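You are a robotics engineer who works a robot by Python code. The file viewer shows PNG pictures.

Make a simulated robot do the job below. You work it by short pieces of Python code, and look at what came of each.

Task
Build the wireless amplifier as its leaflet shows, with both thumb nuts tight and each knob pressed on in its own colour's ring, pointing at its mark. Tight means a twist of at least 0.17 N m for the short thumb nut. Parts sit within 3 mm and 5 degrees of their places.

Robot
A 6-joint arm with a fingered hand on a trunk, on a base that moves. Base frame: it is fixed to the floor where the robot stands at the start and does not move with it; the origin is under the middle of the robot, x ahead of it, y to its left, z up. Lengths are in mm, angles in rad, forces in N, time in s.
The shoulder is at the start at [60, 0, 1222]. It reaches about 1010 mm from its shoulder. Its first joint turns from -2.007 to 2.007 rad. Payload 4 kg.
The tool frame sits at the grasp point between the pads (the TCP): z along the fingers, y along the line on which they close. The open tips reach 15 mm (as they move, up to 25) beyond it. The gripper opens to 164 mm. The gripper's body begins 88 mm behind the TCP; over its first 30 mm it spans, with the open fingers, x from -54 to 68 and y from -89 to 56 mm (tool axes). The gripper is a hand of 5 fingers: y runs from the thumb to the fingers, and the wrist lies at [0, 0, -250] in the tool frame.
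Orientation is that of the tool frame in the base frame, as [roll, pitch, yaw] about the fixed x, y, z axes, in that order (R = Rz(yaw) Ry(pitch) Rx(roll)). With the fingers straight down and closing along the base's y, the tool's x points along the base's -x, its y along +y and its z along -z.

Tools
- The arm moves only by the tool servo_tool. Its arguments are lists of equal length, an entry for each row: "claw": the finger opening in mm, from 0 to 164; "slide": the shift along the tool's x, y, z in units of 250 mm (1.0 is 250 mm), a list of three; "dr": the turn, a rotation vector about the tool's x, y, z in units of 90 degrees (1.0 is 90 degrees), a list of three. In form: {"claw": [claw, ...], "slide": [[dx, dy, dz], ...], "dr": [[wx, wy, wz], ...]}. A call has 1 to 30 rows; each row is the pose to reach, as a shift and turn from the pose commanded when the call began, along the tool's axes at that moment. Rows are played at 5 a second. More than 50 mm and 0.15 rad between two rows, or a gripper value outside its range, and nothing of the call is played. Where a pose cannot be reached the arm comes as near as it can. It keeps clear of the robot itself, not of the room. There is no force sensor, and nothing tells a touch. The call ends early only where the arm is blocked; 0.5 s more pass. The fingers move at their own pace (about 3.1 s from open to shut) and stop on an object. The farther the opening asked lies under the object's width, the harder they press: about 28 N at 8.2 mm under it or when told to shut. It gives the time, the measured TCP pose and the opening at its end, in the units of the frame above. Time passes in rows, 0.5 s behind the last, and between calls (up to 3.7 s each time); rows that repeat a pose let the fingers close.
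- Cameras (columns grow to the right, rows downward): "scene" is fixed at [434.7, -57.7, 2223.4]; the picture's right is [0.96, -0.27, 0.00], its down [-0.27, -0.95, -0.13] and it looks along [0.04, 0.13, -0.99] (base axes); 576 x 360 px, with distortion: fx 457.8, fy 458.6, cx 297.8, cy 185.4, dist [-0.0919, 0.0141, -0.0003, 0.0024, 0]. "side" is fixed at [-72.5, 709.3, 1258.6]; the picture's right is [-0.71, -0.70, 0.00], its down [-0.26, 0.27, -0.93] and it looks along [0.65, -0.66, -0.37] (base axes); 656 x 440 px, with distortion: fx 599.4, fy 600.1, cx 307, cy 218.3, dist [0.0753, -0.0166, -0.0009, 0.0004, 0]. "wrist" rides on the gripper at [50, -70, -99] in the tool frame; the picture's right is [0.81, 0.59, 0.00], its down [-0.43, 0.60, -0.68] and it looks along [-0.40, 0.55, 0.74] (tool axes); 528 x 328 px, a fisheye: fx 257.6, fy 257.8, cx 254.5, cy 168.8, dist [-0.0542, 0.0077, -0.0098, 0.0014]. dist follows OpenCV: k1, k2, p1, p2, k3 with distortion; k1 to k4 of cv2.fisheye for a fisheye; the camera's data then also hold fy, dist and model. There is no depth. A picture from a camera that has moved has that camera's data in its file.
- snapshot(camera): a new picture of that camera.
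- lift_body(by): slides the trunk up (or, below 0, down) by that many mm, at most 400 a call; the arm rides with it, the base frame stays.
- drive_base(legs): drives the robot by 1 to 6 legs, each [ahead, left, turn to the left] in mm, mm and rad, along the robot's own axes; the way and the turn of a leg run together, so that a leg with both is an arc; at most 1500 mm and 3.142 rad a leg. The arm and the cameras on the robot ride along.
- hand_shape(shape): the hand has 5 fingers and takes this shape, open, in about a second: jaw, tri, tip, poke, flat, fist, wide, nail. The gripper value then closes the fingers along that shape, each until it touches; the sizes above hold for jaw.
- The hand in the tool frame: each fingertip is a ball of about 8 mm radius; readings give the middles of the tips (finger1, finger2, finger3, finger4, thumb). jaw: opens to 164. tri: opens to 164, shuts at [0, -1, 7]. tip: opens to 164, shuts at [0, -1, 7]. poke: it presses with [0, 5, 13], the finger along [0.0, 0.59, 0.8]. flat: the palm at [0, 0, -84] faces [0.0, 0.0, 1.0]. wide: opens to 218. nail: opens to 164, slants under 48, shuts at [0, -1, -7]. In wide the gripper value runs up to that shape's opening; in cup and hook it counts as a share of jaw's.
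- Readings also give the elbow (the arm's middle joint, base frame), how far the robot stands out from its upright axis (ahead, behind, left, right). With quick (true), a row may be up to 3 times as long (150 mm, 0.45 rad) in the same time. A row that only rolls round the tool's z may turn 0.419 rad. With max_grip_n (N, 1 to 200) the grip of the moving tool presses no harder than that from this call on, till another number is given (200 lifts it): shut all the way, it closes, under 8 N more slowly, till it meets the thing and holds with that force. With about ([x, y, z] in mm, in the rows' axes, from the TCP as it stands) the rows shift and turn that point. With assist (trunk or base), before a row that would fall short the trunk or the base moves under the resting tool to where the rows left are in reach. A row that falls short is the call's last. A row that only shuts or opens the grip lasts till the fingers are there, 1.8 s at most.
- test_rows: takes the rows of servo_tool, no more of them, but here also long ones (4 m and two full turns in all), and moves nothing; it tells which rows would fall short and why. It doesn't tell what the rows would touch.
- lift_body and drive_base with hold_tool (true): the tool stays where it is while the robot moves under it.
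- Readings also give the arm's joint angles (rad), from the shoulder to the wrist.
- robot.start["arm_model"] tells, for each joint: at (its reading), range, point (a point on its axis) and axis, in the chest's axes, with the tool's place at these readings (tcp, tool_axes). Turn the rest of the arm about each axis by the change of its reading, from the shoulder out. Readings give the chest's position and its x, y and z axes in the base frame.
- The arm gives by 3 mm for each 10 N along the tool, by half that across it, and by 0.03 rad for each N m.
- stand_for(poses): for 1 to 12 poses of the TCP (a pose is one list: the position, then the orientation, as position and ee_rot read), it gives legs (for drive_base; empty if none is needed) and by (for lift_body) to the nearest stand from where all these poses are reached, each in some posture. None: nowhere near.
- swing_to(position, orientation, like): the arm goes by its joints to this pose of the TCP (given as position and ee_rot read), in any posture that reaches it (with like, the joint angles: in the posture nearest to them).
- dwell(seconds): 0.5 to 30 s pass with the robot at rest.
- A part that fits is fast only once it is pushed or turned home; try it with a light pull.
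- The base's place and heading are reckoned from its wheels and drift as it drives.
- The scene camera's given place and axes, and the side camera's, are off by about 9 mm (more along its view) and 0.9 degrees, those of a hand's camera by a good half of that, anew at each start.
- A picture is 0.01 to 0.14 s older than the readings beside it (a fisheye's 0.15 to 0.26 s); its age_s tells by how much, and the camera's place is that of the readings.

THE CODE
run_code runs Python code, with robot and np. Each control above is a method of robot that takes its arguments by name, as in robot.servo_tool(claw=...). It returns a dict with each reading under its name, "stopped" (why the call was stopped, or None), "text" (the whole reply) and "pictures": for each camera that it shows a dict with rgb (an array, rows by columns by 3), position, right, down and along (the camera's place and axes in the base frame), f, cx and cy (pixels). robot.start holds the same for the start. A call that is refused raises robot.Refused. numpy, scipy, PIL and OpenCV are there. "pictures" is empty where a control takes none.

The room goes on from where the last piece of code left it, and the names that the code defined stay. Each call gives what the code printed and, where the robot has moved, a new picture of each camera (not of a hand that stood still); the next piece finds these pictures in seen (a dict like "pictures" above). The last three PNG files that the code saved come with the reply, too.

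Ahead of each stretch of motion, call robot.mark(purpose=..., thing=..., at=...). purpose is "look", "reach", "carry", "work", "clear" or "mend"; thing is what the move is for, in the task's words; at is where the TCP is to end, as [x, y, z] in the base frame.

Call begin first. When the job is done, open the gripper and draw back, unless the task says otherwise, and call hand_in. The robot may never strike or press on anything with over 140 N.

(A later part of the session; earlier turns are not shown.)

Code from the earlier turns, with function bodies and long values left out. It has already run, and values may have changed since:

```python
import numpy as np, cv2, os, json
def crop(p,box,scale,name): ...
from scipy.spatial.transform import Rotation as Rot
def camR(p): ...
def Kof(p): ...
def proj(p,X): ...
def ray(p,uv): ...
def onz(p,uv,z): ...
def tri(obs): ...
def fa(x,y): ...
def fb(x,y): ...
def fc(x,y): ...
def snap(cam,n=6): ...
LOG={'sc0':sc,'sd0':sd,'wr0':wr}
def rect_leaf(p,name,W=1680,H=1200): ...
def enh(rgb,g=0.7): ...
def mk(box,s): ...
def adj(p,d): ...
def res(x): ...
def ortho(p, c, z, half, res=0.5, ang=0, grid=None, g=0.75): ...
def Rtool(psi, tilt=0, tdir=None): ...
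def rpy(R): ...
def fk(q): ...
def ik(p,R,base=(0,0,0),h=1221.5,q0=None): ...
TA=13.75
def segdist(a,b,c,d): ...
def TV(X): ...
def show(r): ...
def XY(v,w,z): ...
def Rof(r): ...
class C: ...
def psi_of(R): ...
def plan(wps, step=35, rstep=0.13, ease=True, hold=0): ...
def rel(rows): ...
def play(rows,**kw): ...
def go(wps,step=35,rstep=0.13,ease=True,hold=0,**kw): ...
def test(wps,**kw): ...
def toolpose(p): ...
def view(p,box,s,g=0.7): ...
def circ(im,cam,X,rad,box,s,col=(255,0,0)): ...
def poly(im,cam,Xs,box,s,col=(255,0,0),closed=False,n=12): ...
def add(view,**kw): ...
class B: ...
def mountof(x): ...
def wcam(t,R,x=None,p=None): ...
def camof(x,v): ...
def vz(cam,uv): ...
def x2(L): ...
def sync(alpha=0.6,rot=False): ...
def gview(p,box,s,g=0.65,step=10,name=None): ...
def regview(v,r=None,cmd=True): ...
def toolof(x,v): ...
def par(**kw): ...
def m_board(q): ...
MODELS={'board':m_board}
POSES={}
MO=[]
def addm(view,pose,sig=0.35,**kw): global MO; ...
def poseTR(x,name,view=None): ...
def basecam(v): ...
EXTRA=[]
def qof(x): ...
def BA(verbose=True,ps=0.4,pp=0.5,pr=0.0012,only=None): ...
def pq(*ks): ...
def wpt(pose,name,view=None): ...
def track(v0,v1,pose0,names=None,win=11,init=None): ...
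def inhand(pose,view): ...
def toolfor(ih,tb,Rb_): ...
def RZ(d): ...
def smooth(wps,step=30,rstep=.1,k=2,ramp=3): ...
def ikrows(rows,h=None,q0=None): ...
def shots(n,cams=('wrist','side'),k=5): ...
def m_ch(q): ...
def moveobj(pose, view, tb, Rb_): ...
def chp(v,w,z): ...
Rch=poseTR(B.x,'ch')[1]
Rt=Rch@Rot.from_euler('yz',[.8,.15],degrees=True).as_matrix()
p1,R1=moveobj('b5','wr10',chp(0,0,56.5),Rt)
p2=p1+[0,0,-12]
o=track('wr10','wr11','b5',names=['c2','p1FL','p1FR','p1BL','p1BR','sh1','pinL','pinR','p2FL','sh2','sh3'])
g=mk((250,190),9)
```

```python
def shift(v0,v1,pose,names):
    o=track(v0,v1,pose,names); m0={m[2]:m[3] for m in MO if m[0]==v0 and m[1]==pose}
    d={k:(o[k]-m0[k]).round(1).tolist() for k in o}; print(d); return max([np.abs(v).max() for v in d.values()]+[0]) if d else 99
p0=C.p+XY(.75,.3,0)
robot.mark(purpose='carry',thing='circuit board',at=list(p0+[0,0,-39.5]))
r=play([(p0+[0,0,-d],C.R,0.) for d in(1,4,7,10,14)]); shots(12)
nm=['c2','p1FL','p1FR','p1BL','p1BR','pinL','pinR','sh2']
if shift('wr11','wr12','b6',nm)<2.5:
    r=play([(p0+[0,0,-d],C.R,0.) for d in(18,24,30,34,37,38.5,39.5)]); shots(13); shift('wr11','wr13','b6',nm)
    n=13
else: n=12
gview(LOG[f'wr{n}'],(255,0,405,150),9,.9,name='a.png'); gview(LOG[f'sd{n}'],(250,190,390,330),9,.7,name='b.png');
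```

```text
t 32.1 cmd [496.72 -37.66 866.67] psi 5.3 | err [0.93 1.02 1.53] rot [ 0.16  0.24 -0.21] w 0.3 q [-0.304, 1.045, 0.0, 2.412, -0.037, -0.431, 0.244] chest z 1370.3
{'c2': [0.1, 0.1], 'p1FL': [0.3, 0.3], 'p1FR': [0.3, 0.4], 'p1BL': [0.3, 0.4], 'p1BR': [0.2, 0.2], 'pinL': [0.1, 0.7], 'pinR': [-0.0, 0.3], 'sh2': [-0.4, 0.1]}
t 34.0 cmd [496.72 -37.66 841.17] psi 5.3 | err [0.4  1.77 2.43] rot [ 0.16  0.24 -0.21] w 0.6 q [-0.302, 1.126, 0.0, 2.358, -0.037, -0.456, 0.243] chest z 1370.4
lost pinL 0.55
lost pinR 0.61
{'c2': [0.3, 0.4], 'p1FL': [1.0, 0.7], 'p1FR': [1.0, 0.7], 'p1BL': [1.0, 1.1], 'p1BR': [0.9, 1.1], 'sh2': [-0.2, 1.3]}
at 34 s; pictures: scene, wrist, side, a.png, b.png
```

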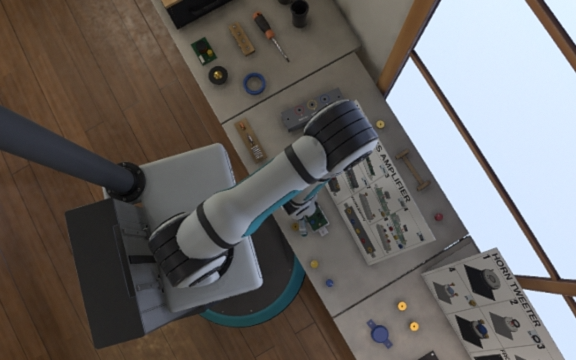

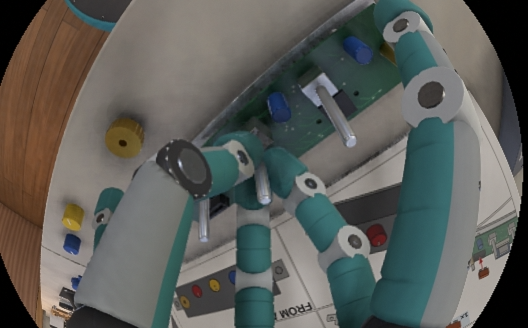

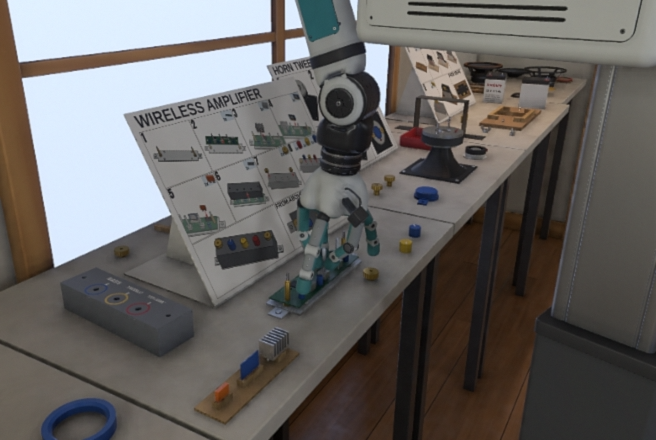

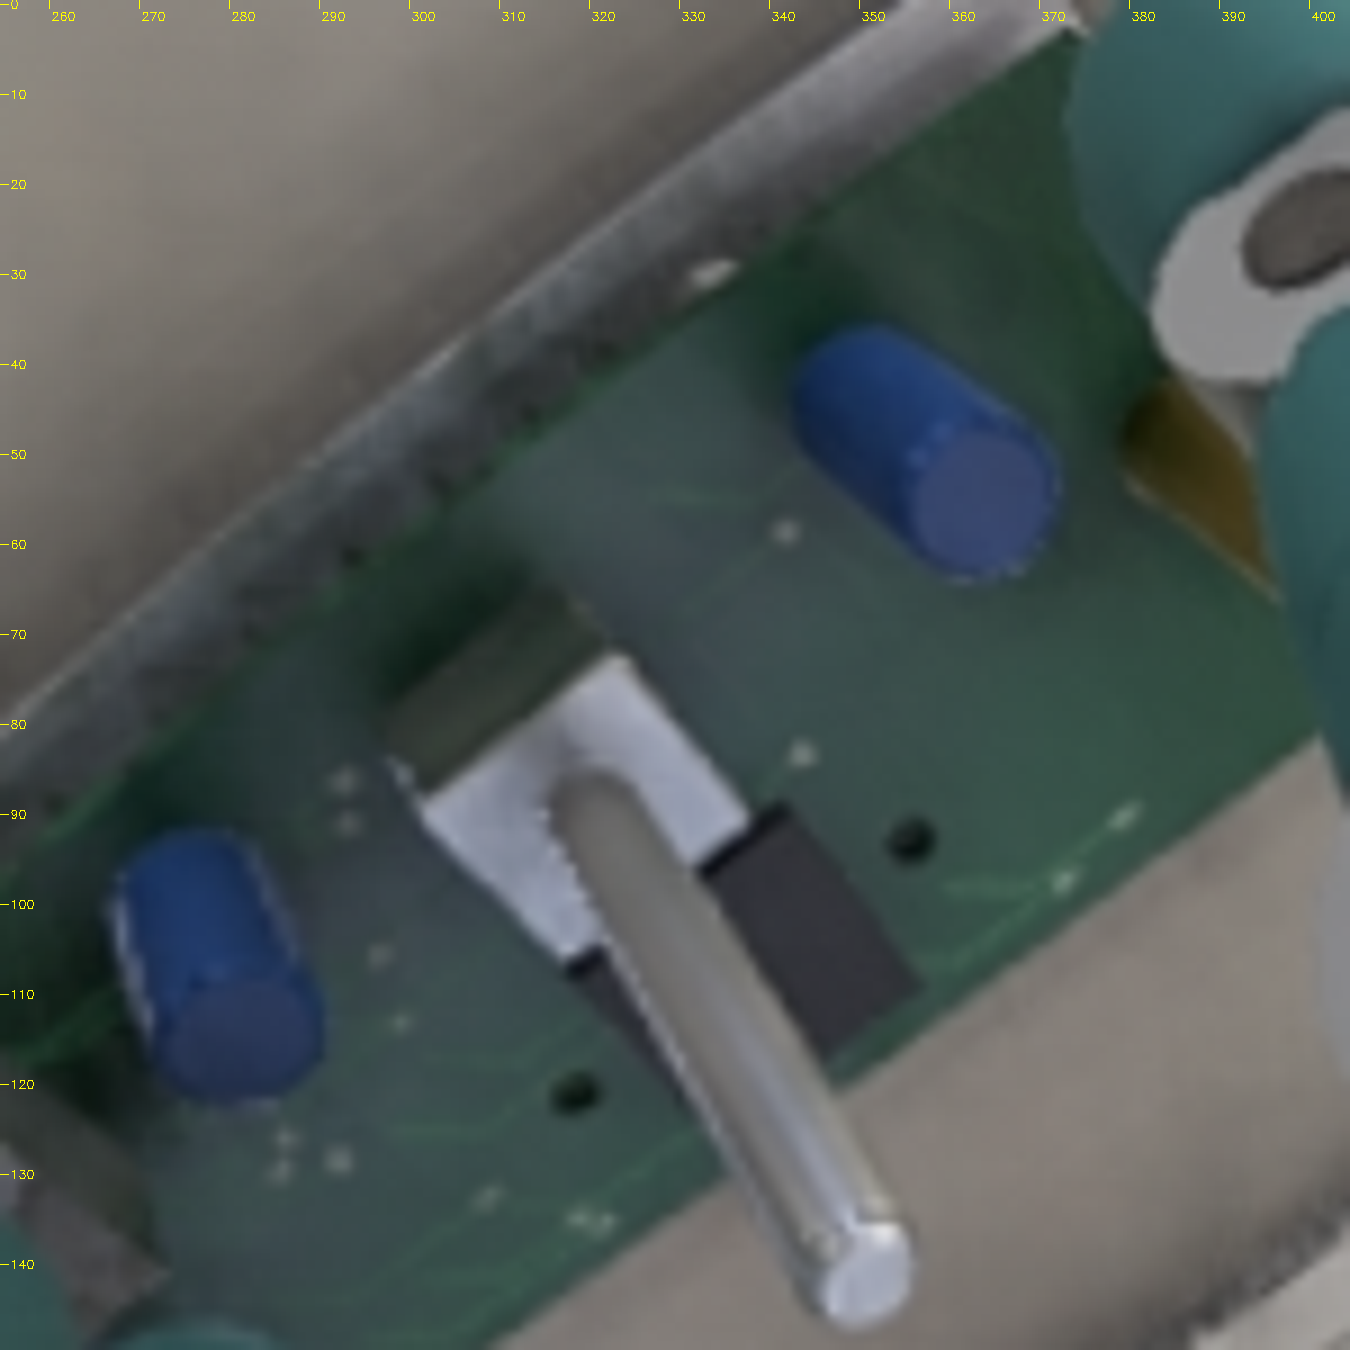

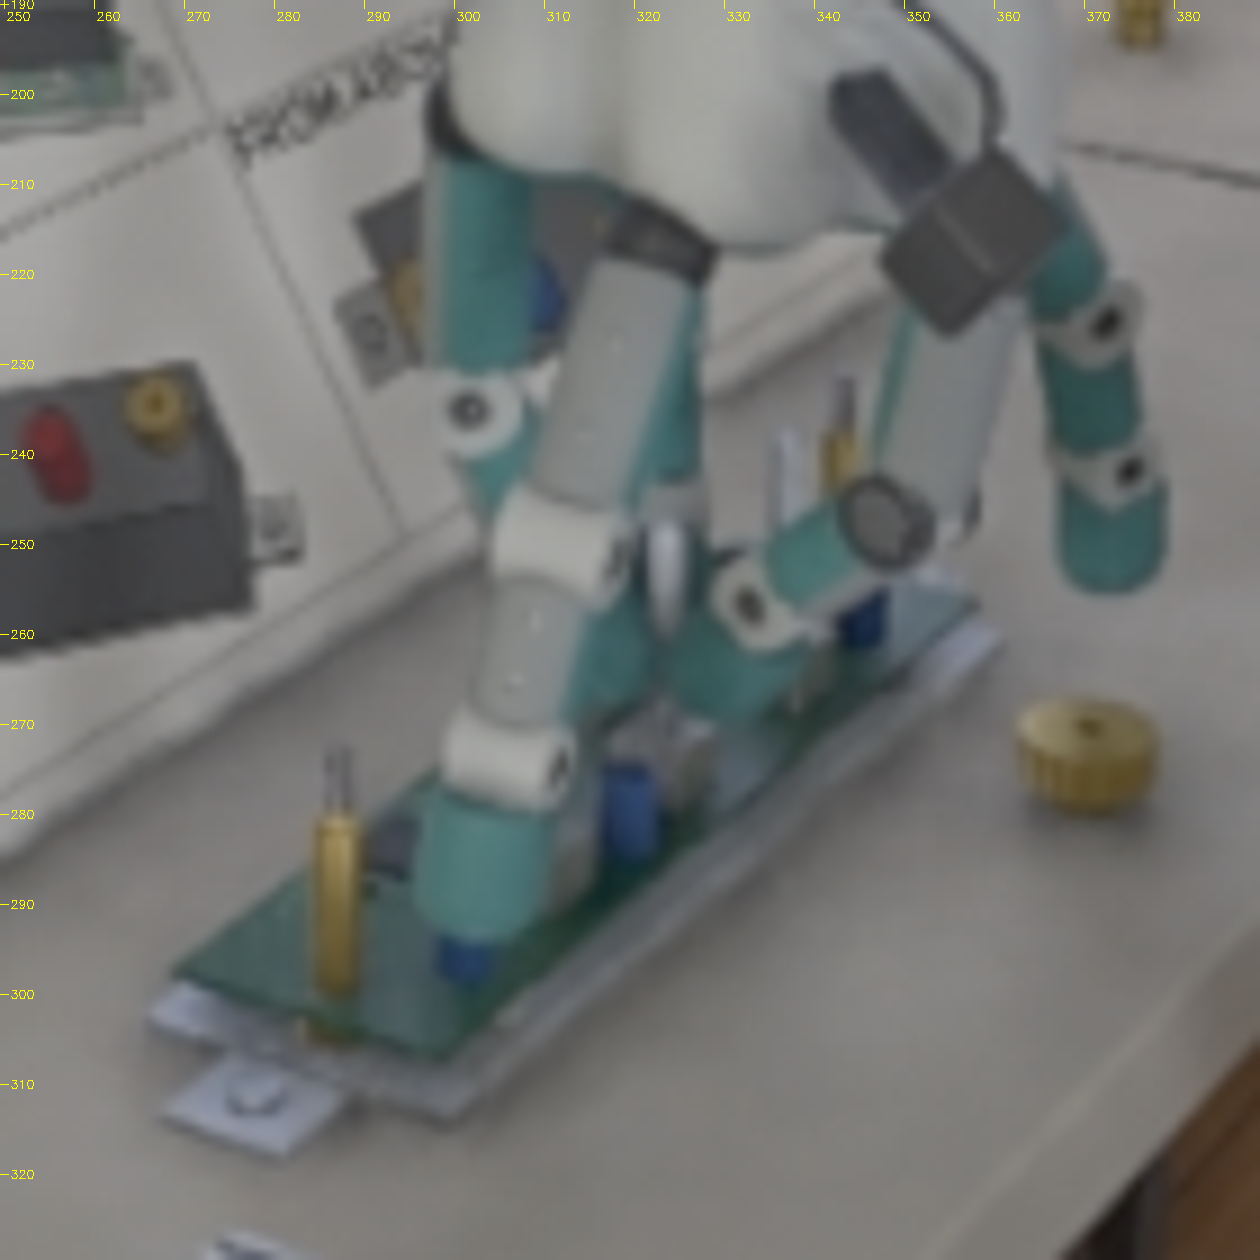

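```python
POSES['bs']=dict(model='board',prior=[511.8,-35.7,808.5,0,0,0],sig=[3,3,3,1,1,2])
g=mk((250,190),9); addm('sd13','bs',BL=g(166,972),FL=g(445,1055),FR=g(982,603),sh2=g(665,526),sh3=g(790,432))
g=mk((255,0),9); addm('wr13','bs',c1=g(984,505),c2=g(240,1042),p1FL=g(620,650),p1FR=g(420,815),p1BL=g(755,820),p1BR=g(567,965),sh1=g(863,1278),pinL=g(912,840),pinR=g(576,1093))
BA(verbose=['wr13','sd13'],only=['@bs','wr13'])
gview(LOG['sd0'],(190,315,310,430),12,.7,name='a.png'); gview(LOG['sc0'],(228,112,276,170),20,.7,name='b.png'); gview(LOG['wr0'],(335,175,395,235),16,.6,name='c.png');
```

```text
sd13 bs rms 0.26 {} d [  6.24  -5.59 -12.6 ] [-0.24  0.26 -0.34]
wr13 bs rms 0.28 {} d [-0.17 -0.11  0.01] [-0.01  0.    0.01]
bs [512.48 -35.39 809.51   0.1    0.11  -0.23] +- [0.36 0.46 0.39 0.17 0.23 0.18]
at 34 s; pictures: a.png, b.png, c.png
```

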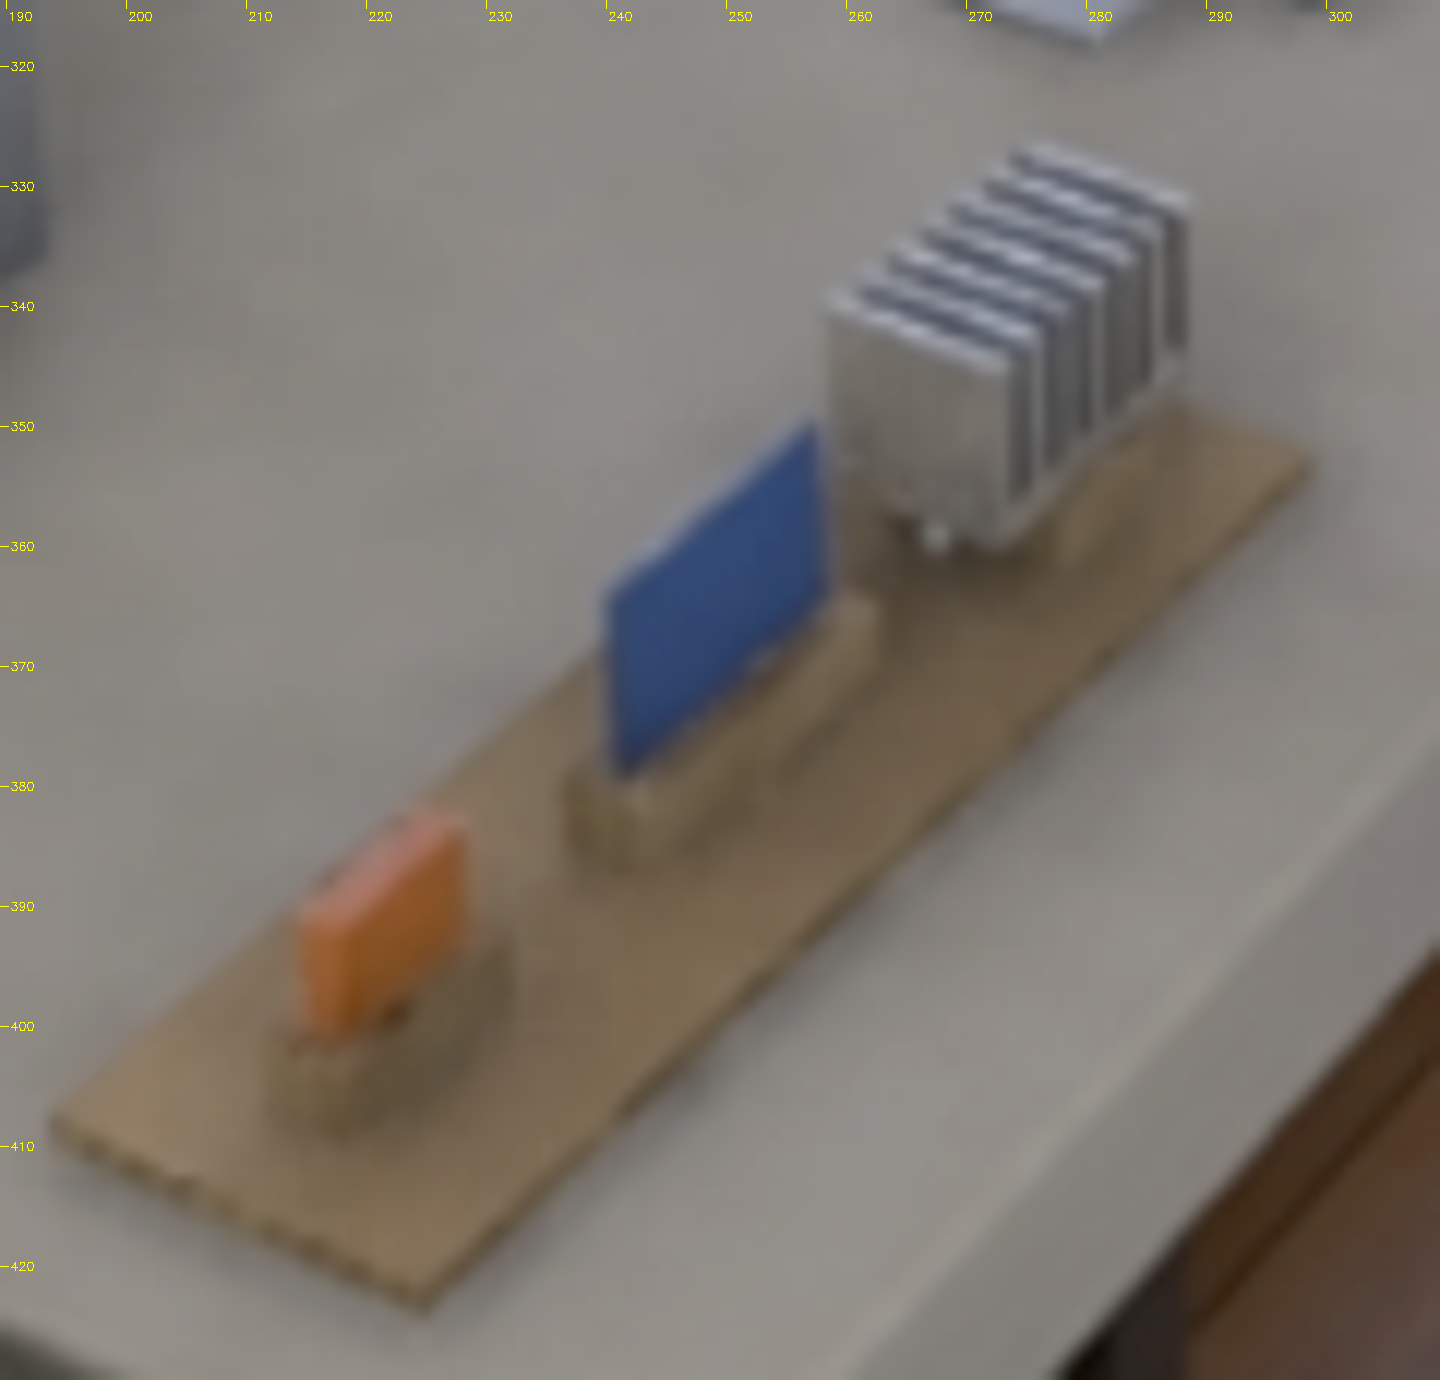

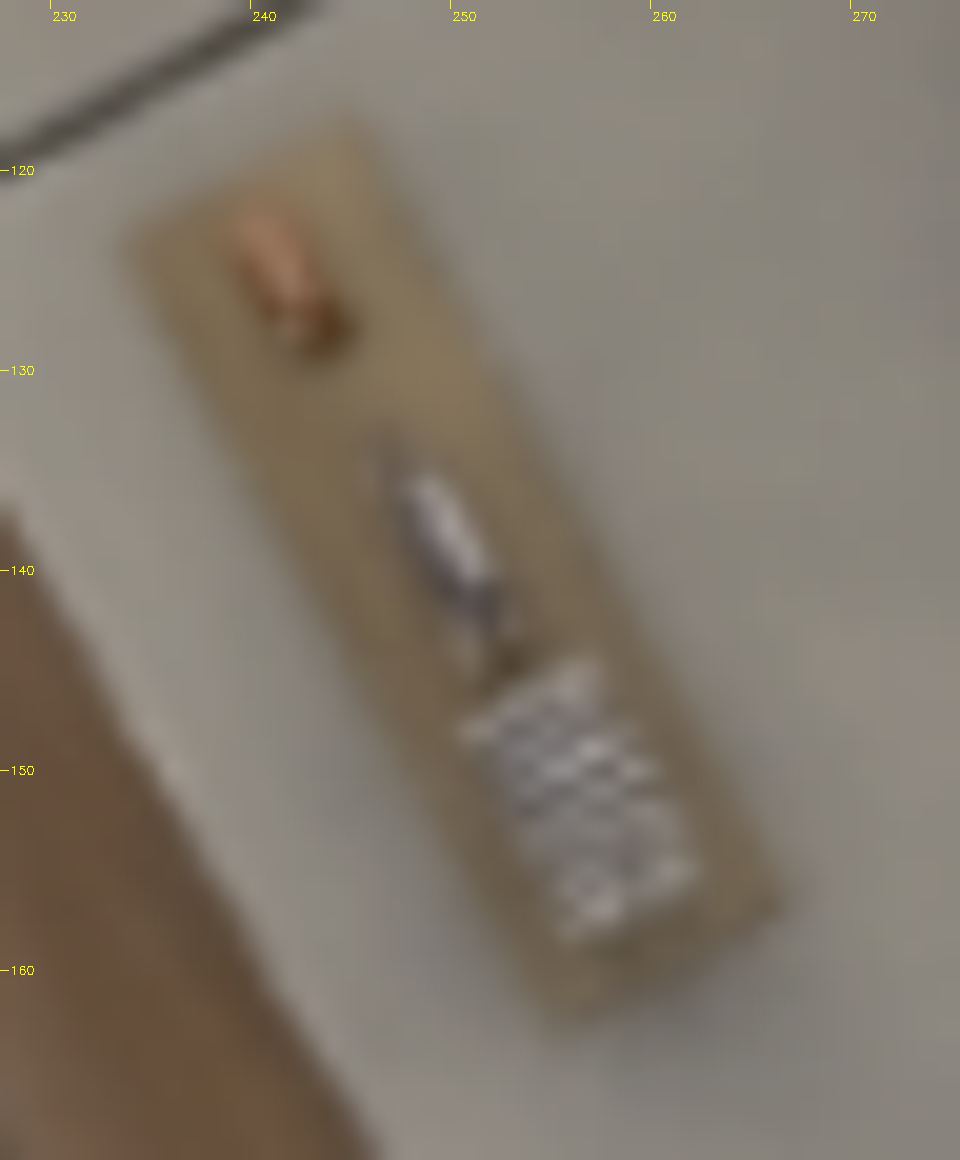

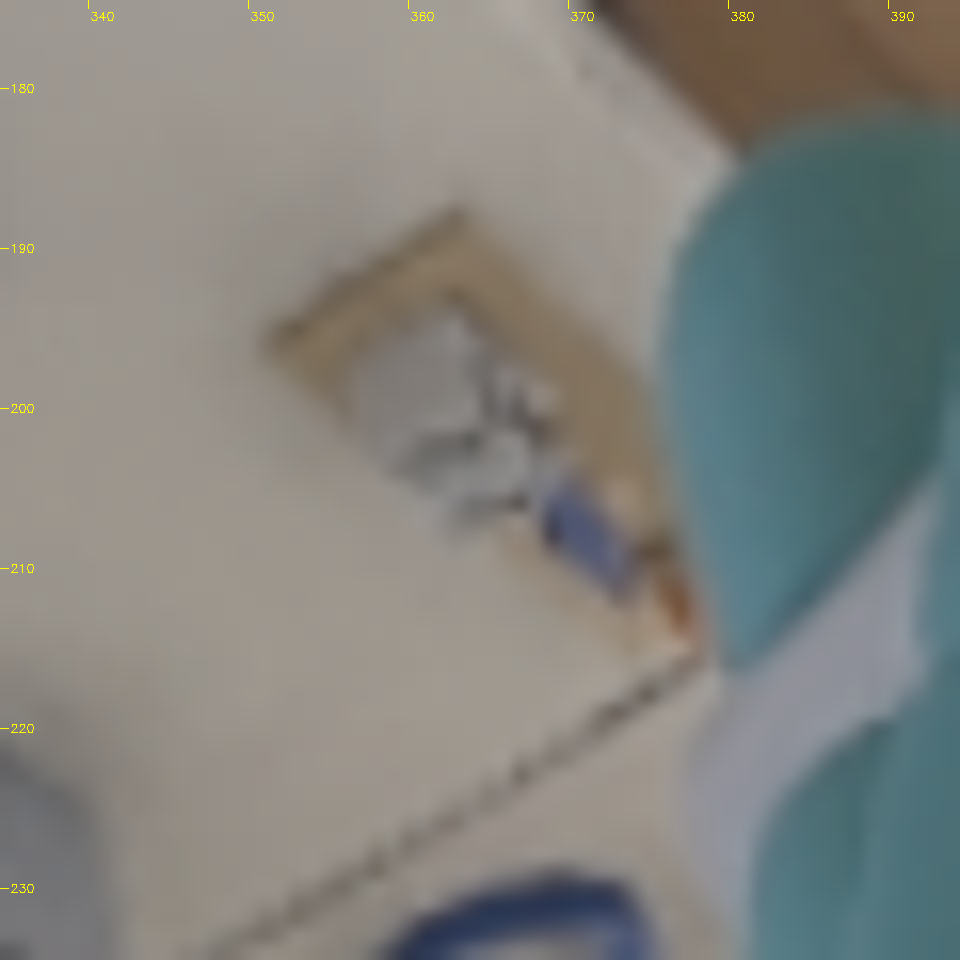

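```python
POSES['bs']['sig']=[3,3,3,.1,.1,2]
par(sL=(18,3),sW=(11,2),sH=(22,3),spin=(7,3),cdL=(16,3),cdH=(20,4),cdT=(.8,.2),fuL=(9.5,2),fuT=(2.5,1),fuH=(13,3),hoL=(74,4),hoW=(20,3))
CN=(('FL',-1,1),('FR',-1,-1),('BL',1,1),('BR',1,-1))
def boxpts(W_,L_,z0,z1):
    d={}
    for n,a,b in CN: d['t'+n]=(a*W_,b*L_,z1); d['b'+n]=(a*W_,b*L_,z0)
    return d
def m_hs(q):
    d=boxpts(q['sW'],q['sL'],0,q['sH']); d['pinL']=(0,q['hp'],-q['spin']); d['pinR']=(0,-q['hp'],-q['spin']); return d
def m_card(q): return boxpts(q['cdT'],q['cdL'],-q['cdH'],0)
def m_fuse(q): return boxpts(q['fuT'],q['fuL'],-q['fuH'],0)
def m_hold(q): return boxpts(q['hoW'],q['hoL'],-2,0)
MODELS.update(hs=m_hs,card=m_card,fuse=m_fuse,hold=m_hold)
for k,m,w,z in(('hs0','hs',175,812),('cd0','card',225,830),('fu0','fuse',270,825),('ho0','hold',218,802)):
    POSES[k]=dict(model=m,prior=[457,w,z,0,0,0],sig=[30,30,30,.3,.3,5])
EXTRA.append(lambda x,cs,q:[(x['@'+k][5]-x['@ho0'][5])/1.0 for k in('hs0','cd0','fu0')])
g=mk((190,315),12)
addm('sd','hs0',tBL=g(822,298),tFL=g(1000,368),tFR=g(1195,198),tBR=g(1035,138),bFL=g(1000,550),bFR=g(1188,372))
addm('sd','cd0',tFL=g(612,600),tFR=g(822,417),bFL=g(620,783),bFR=g(830,598))
addm('sd','fu0',tBL=g(295,912),tFL=g(340,930),tFR=g(470,822),tBR=g(428,806),bFL=g(340,1048),bFR=g(470,935))
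addm('sd','ho0',tBL=g(48,1115),tFL=g(425,1295),tFR=g(1315,455),tBR=g(1170,397))
g=mk((228,112),20)
addm('sc','hs0',sig=.5,tFL=g(462,728),tBL=g(588,655),tBR=g(700,875),tFR=g(570,945))
addm('sc','cd0',sig=.7,tFL=g(375,432),tFR=g(480,630))
addm('sc','fu0',sig=.6,tFL=g(230,218),tBL=g(268,198),tFR=g(288,335))
addm('sc','ho0',sig=.5,tFL=g(118,235),tBL=g(348,108),tBR=g(795,905),tFR=g(558,1045))
g=mk((335,175),16); addm('wr0','ho0',sig=.6,tFR=g(460,213),tBR=g(268,348))
BA(verbose=['sd','sc']); pq('sL','sW','sH','cdL','cdH','fuL','fuT','fuH','hoL','hoW','hv','hw','hp','pv','sh','kv','kw','kh','fv','fw','fh')
```

```text
sc b0 rms 0.25 {} d [ 0.4  -9.08  0.85] [ 0.86 -0.32 -0.87]
sc ch rms 0.22 {} d [ 0.4  -9.08  0.85] [ 0.86 -0.32 -0.87]
sd hs0 rms 0.32 {'bFR': [0.8, 0.1]} d [  6.53  -5.29 -13.51] [-0.28  0.24 -0.36]
sd cd0 rms 0.10 {} d [  6.53  -5.29 -13.51] [-0.28  0.24 -0.36]
sd fu0 rms 0.16 {} d [  6.53  -5.29 -13.51] [-0.28  0.24 -0.36]
sd ho0 rms 5.82 {'tBR': [-15.6, -5.2]} d [  6.53  -5.29 -13.51] [-0.28  0.24 -0.36]
sc hs0 rms 0.36 {} d [ 0.4  -9.08  0.85] [ 0.86 -0.32 -0.87]
sc cd0 rms 0.27 {} d [ 0.4  -9.08  0.85] [ 0.86 -0.32 -0.87]
sc fu0 rms 0.45 {'tFR': [0.1, -1.0]} d [ 0.4  -9.08  0.85] [ 0.86 -0.32 -0.87]
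sc ho0 rms 0.28 {} d [ 0.4  -9.08  0.85] [ 0.86 -0.32 -0.87]
mount [-1.76  4.12 10.65] [-0.09  0.47  0.25] +- [0.61 0.75 1.09] [0.08 0.08 0.12]
b0 [ 856.93 -123.8   807.89    0.      0.03    2.18] +- [0.65 0.63 1.41 0.16 0.19 0.15]
b1 [ 857.92 -123.37  810.26    0.22    1.33    2.19] +- [0.79 0.76 1.23 0.18 0.25 0.19]
b2 [ 855.87 -125.66  840.46   -2.88    7.     -0.5 ] +- [0.8  0.76 1.24 0.24 0.33 0.22]
b3 [ 855.68 -125.27  839.22   -2.67    7.46    1.17] +- [0.81 0.76 1.24 0.27 0.37 0.22]
ch [511.78 -35.77 802.13   0.     0.    -0.01] +- [0.67 0.62 1.17 0.02 0.02 0.15]
b4 [512.48 -33.9  880.05  -0.72   7.11  -2.09] +- [0.71 0.65 1.13 0.17 0.26 0.19]
b5 [512.01 -35.78 861.52  -0.27   0.97  -0.99] +- [0.71 0.67 1.15 0.16 0.26 0.18]
b6 [511.01 -35.95 846.6    0.12   0.86   0.06] +- [0.72 0.63 1.13 0.23 0.32 0.23]
bs [512.55 -35.41 809.42   0.02   0.01  -0.19] +- [0.74 0.72 1.15 0.09 0.1  0.22]
hs0 [457.74 169.36 810.39   0.05  -0.09  -1.41] +- [1.03 1.11 1.4  0.3  0.31 0.69]
cd0 [459.55 219.75 830.52  -0.04   0.03  -0.88] +- [1.31 1.47 1.63 0.3  0.3  0.74]
fu0 [459.56 272.24 822.74   0.08  -0.05  -1.59] +- [1.26 1.27 1.56 0.31 0.3  0.87]
ho0 [458.66 219.7  800.46   0.1   -0.03  -1.28] +- [1.08 1.06 1.39 0.27 0.3  0.35]
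{'sL': (18.33, 0.33), 'sW': (10.7, 0.29), 'sH': (21.63, 0.5), 'cdL': (17.39, 0.31), 'cdH': (21.15, 0.52), 'fuL': (9.31, 0.22), 'fuT': (2.44, 0.22), 'fuH': (12.76, 0.43), 'hoL': (74.93, 0.49), 'hoW': (21.56, 0.42), 'hv': (12.06, 0.13), 'hw': (44.1, 0.16), 'hp': (14.04, 0.07), 'pv': (-12.07, 0.2), 'sh': (50.23, 0.3), 'kv': (14.27, 0.53), 'kw': (-19.98, 0.46), 'kh': (7.36, 1.21), 'fv': (13.32, 0.99), 'fw': (-64.73, 1.47), 'fh': (9.29, 1.61)}
at 34 s; pictures: none, as the robot has not moved
```

```python
p0=C.p.copy(); R0=C.R
robot.mark(purpose='work',thing='circuit board',at=list(p0+[0,0,-2.5]))
play([(p0+[0,0,-1.5],R0,0.),(p0+[0,0,-2.5],R0,0.)])
robot.mark(purpose='clear',thing='circuit board',at=list(XY(497,-36,895)))
C.p=C.p+XY(.5,1,.4); p0=p0+XY(.5,1,.4)
Rh=Rtool(TA-1.4)
play([(p0+[0,0,-.5],R0,12.),(p0+[0,0,1],R0,24.),(p0+[0,0,1],R0,26.)]); 
print(C.last['fingertips'])
rows=plan([(XY(496,-36,868),R0,28.),(XY(494,-30,897),Rtool(TA-6),32.)],step=16,rstep=.06)
play(rows); shots(14,('wrist','side'))
gview(LOG['wr14'],(150,0,400,220),5.5,.8,20,name='a.png'); gview(LOG['sd14'],(250,190,390,330),9,.7,name='b.png');
```

```text
t 34.9 cmd [496.72 -37.66 838.67] psi 5.3 | err [-0.47  0.33  3.63] rot [ 0.14  0.12 -0.21] w 0.1 q [-0.3, 1.127, 0.0, 2.356, -0.037, -0.457, 0.243] chest z 1369.3
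t 36.5 cmd [497.22 -36.66 842.57] psi 5.3 | err [-0.53 -0.98 -0.77] rot [ 0.16  0.24 -0.21] w 26.0 q [-0.3, 1.127, 0.0, 2.354, -0.035, -0.457, 0.241] chest z 1370.3
[[111.8, -35.7, -9.9], [12.7, 17.1, 6.6], [-12.2, 17.7, 6.0], [-113.1, -35.8, -9.8], [-0.2, -20.8, 7.0]]
t 37.9 cmd [494. -30. 897.] psi 7.8 | err [-1.42 -0.86  1.2 ] rot [ 0.21 -0.17  0.05] w 31.0 q [-0.337, 0.92, 0.0, 2.426, -0.023, -0.209, 0.22] chest z 1370.3
at 38 s; pictures: scene, wrist, side, a.png, b.png
```

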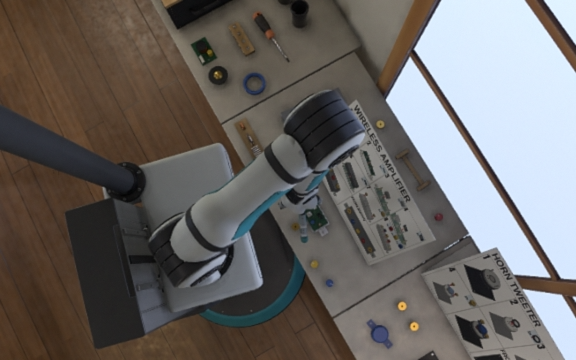

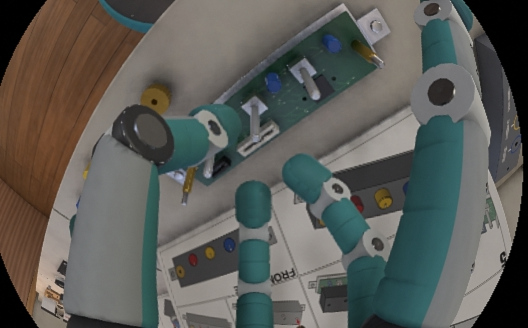

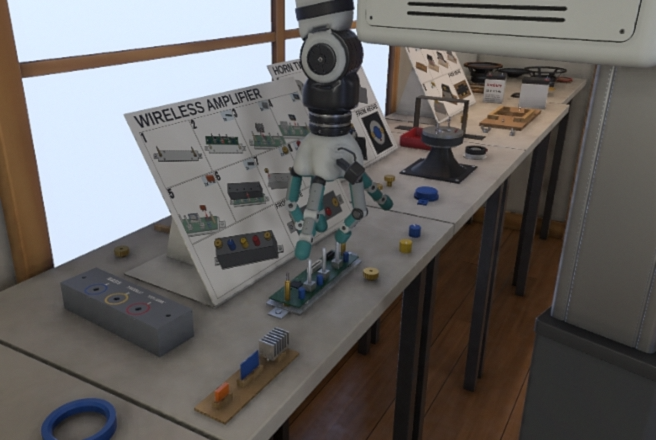

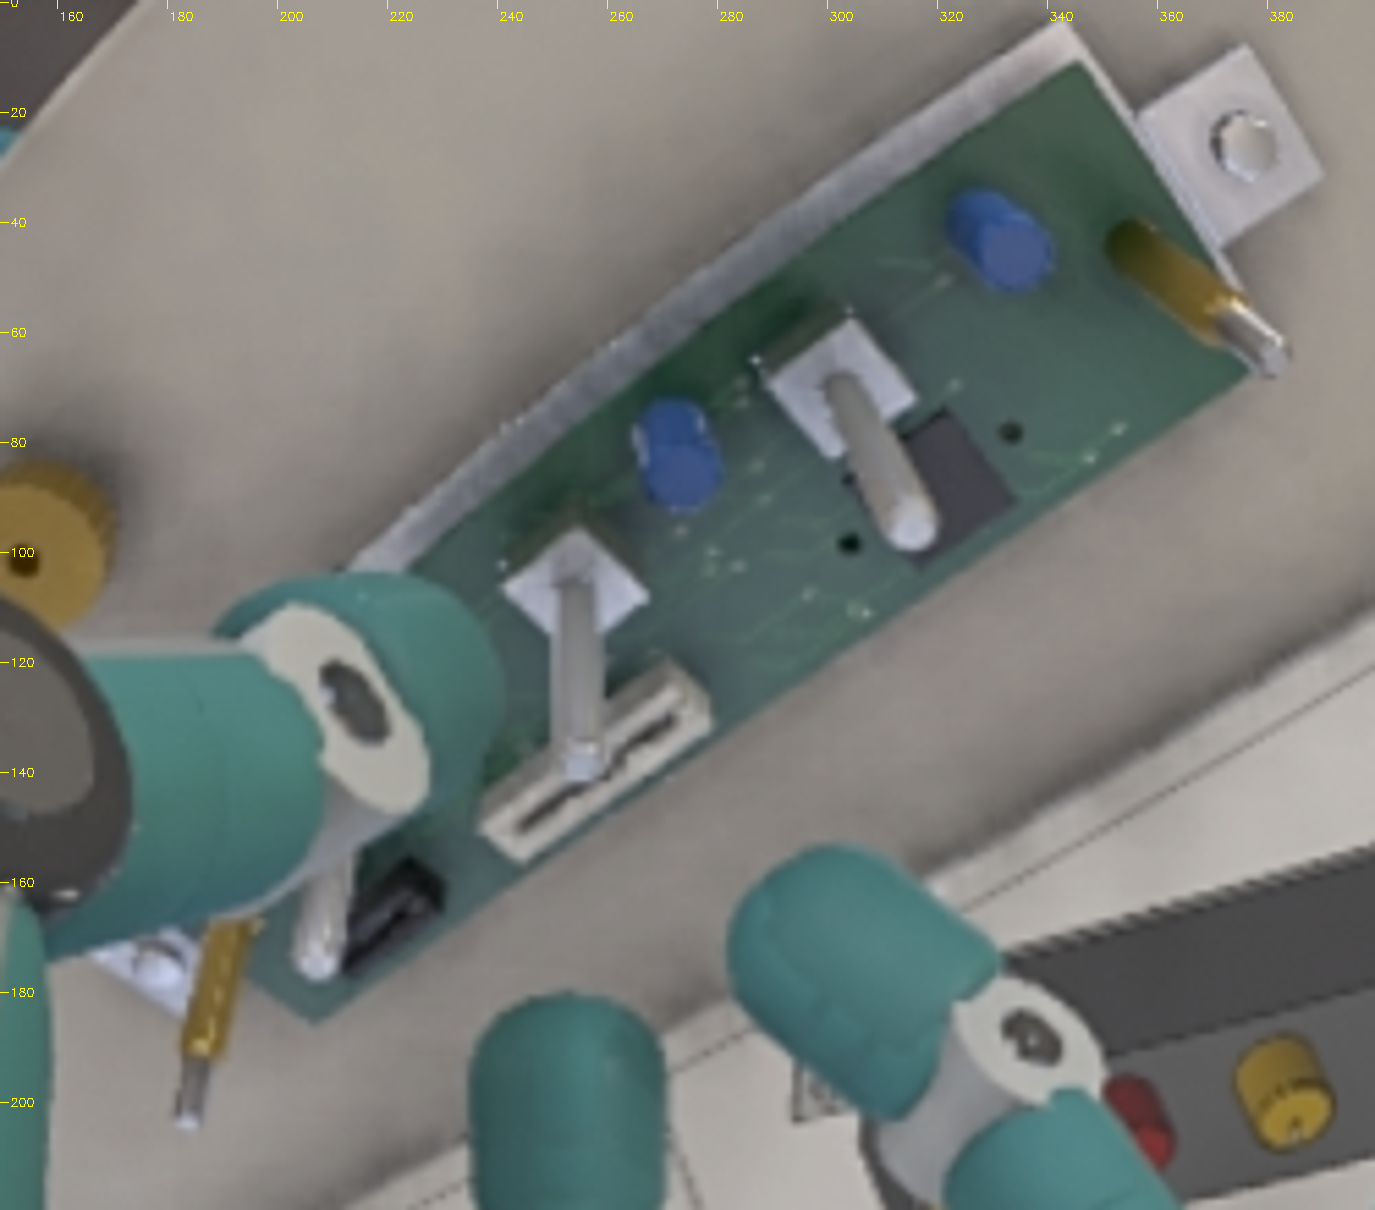

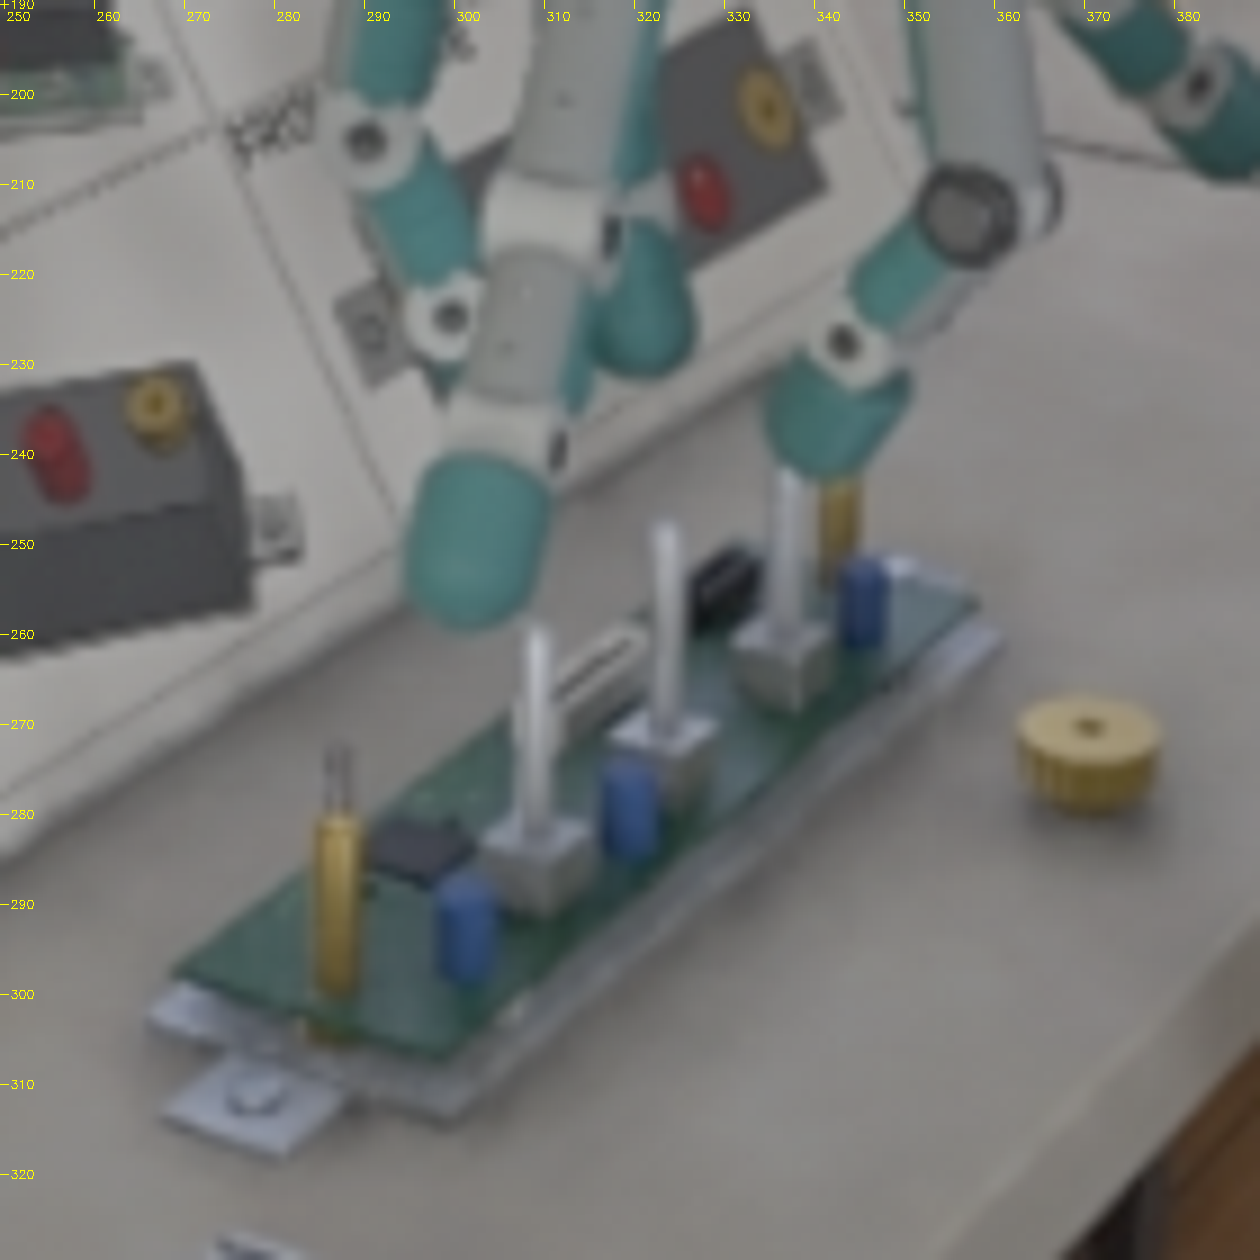

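```python
g=mk((150,0),5.5)
addm('wr14','bs',sig=.45,FL=g(1078,60),BR=g(315,1024),c1=g(1016,252),c2=g(683,473),p1FL=g(853,317),p1FR=g(767,385),p1BL=g(920,398),p1BR=g(832,461),p2FL=g(578,526),p2FR=g(499,588),p2BL=g(652,597),sh1=g(912,527),sh2=g(583,763),sh3=g(316,966),pinL=g(1011,432),pinR=g(850,544),kBL=g(714,722),kBR=g(521,864),kFR=g(477,827),kFL=g(674,679))
addm('wr14','ch',sig=.45,FL=g(1063,14),topL=g(1273,357),topR=g(189,1119),boltL=g(1246,147)); add('wr14',nutF=g(24,563))
g=mk((250,190),9); addm('sd14','bs',BL=g(166,972),FL=g(445,1055),FR=g(982,603),sh1=g(539,632),sh2=g(666,526),c1=g(469,885),c2=g(630,770),c3=g(866,566))
tg=XY(457.7,169.4,880)
robot.mark(purpose='reach',thing='heat sink',at=list(tg))
r=play(smooth([(XY(470,100,897),Rh,40.),(XY(457.7,160,893),Rh,40.),(tg,Rh,40.)],step=40,k=1,ramp=2)); shots(15)
gview(LOG['wr15'],(200,10,400,170),7,.8,name='a.png'); gview(LOG['sd15'],(190,260,330,430),7,.7,name='b.png');
```

```text
t 39.9 cmd [457.7 169.4 880. ] psi 12.3 | err [ 2.04 -0.43  0.1 ] rot [-0.23  0.1  -0.36] w 39.6 q [-1.026, 0.97, 0.0, 2.253, 0.003, -0.082, 0.808] chest z 1368.6
at 40 s; pictures: scene, wrist, side, a.png, b.png
```

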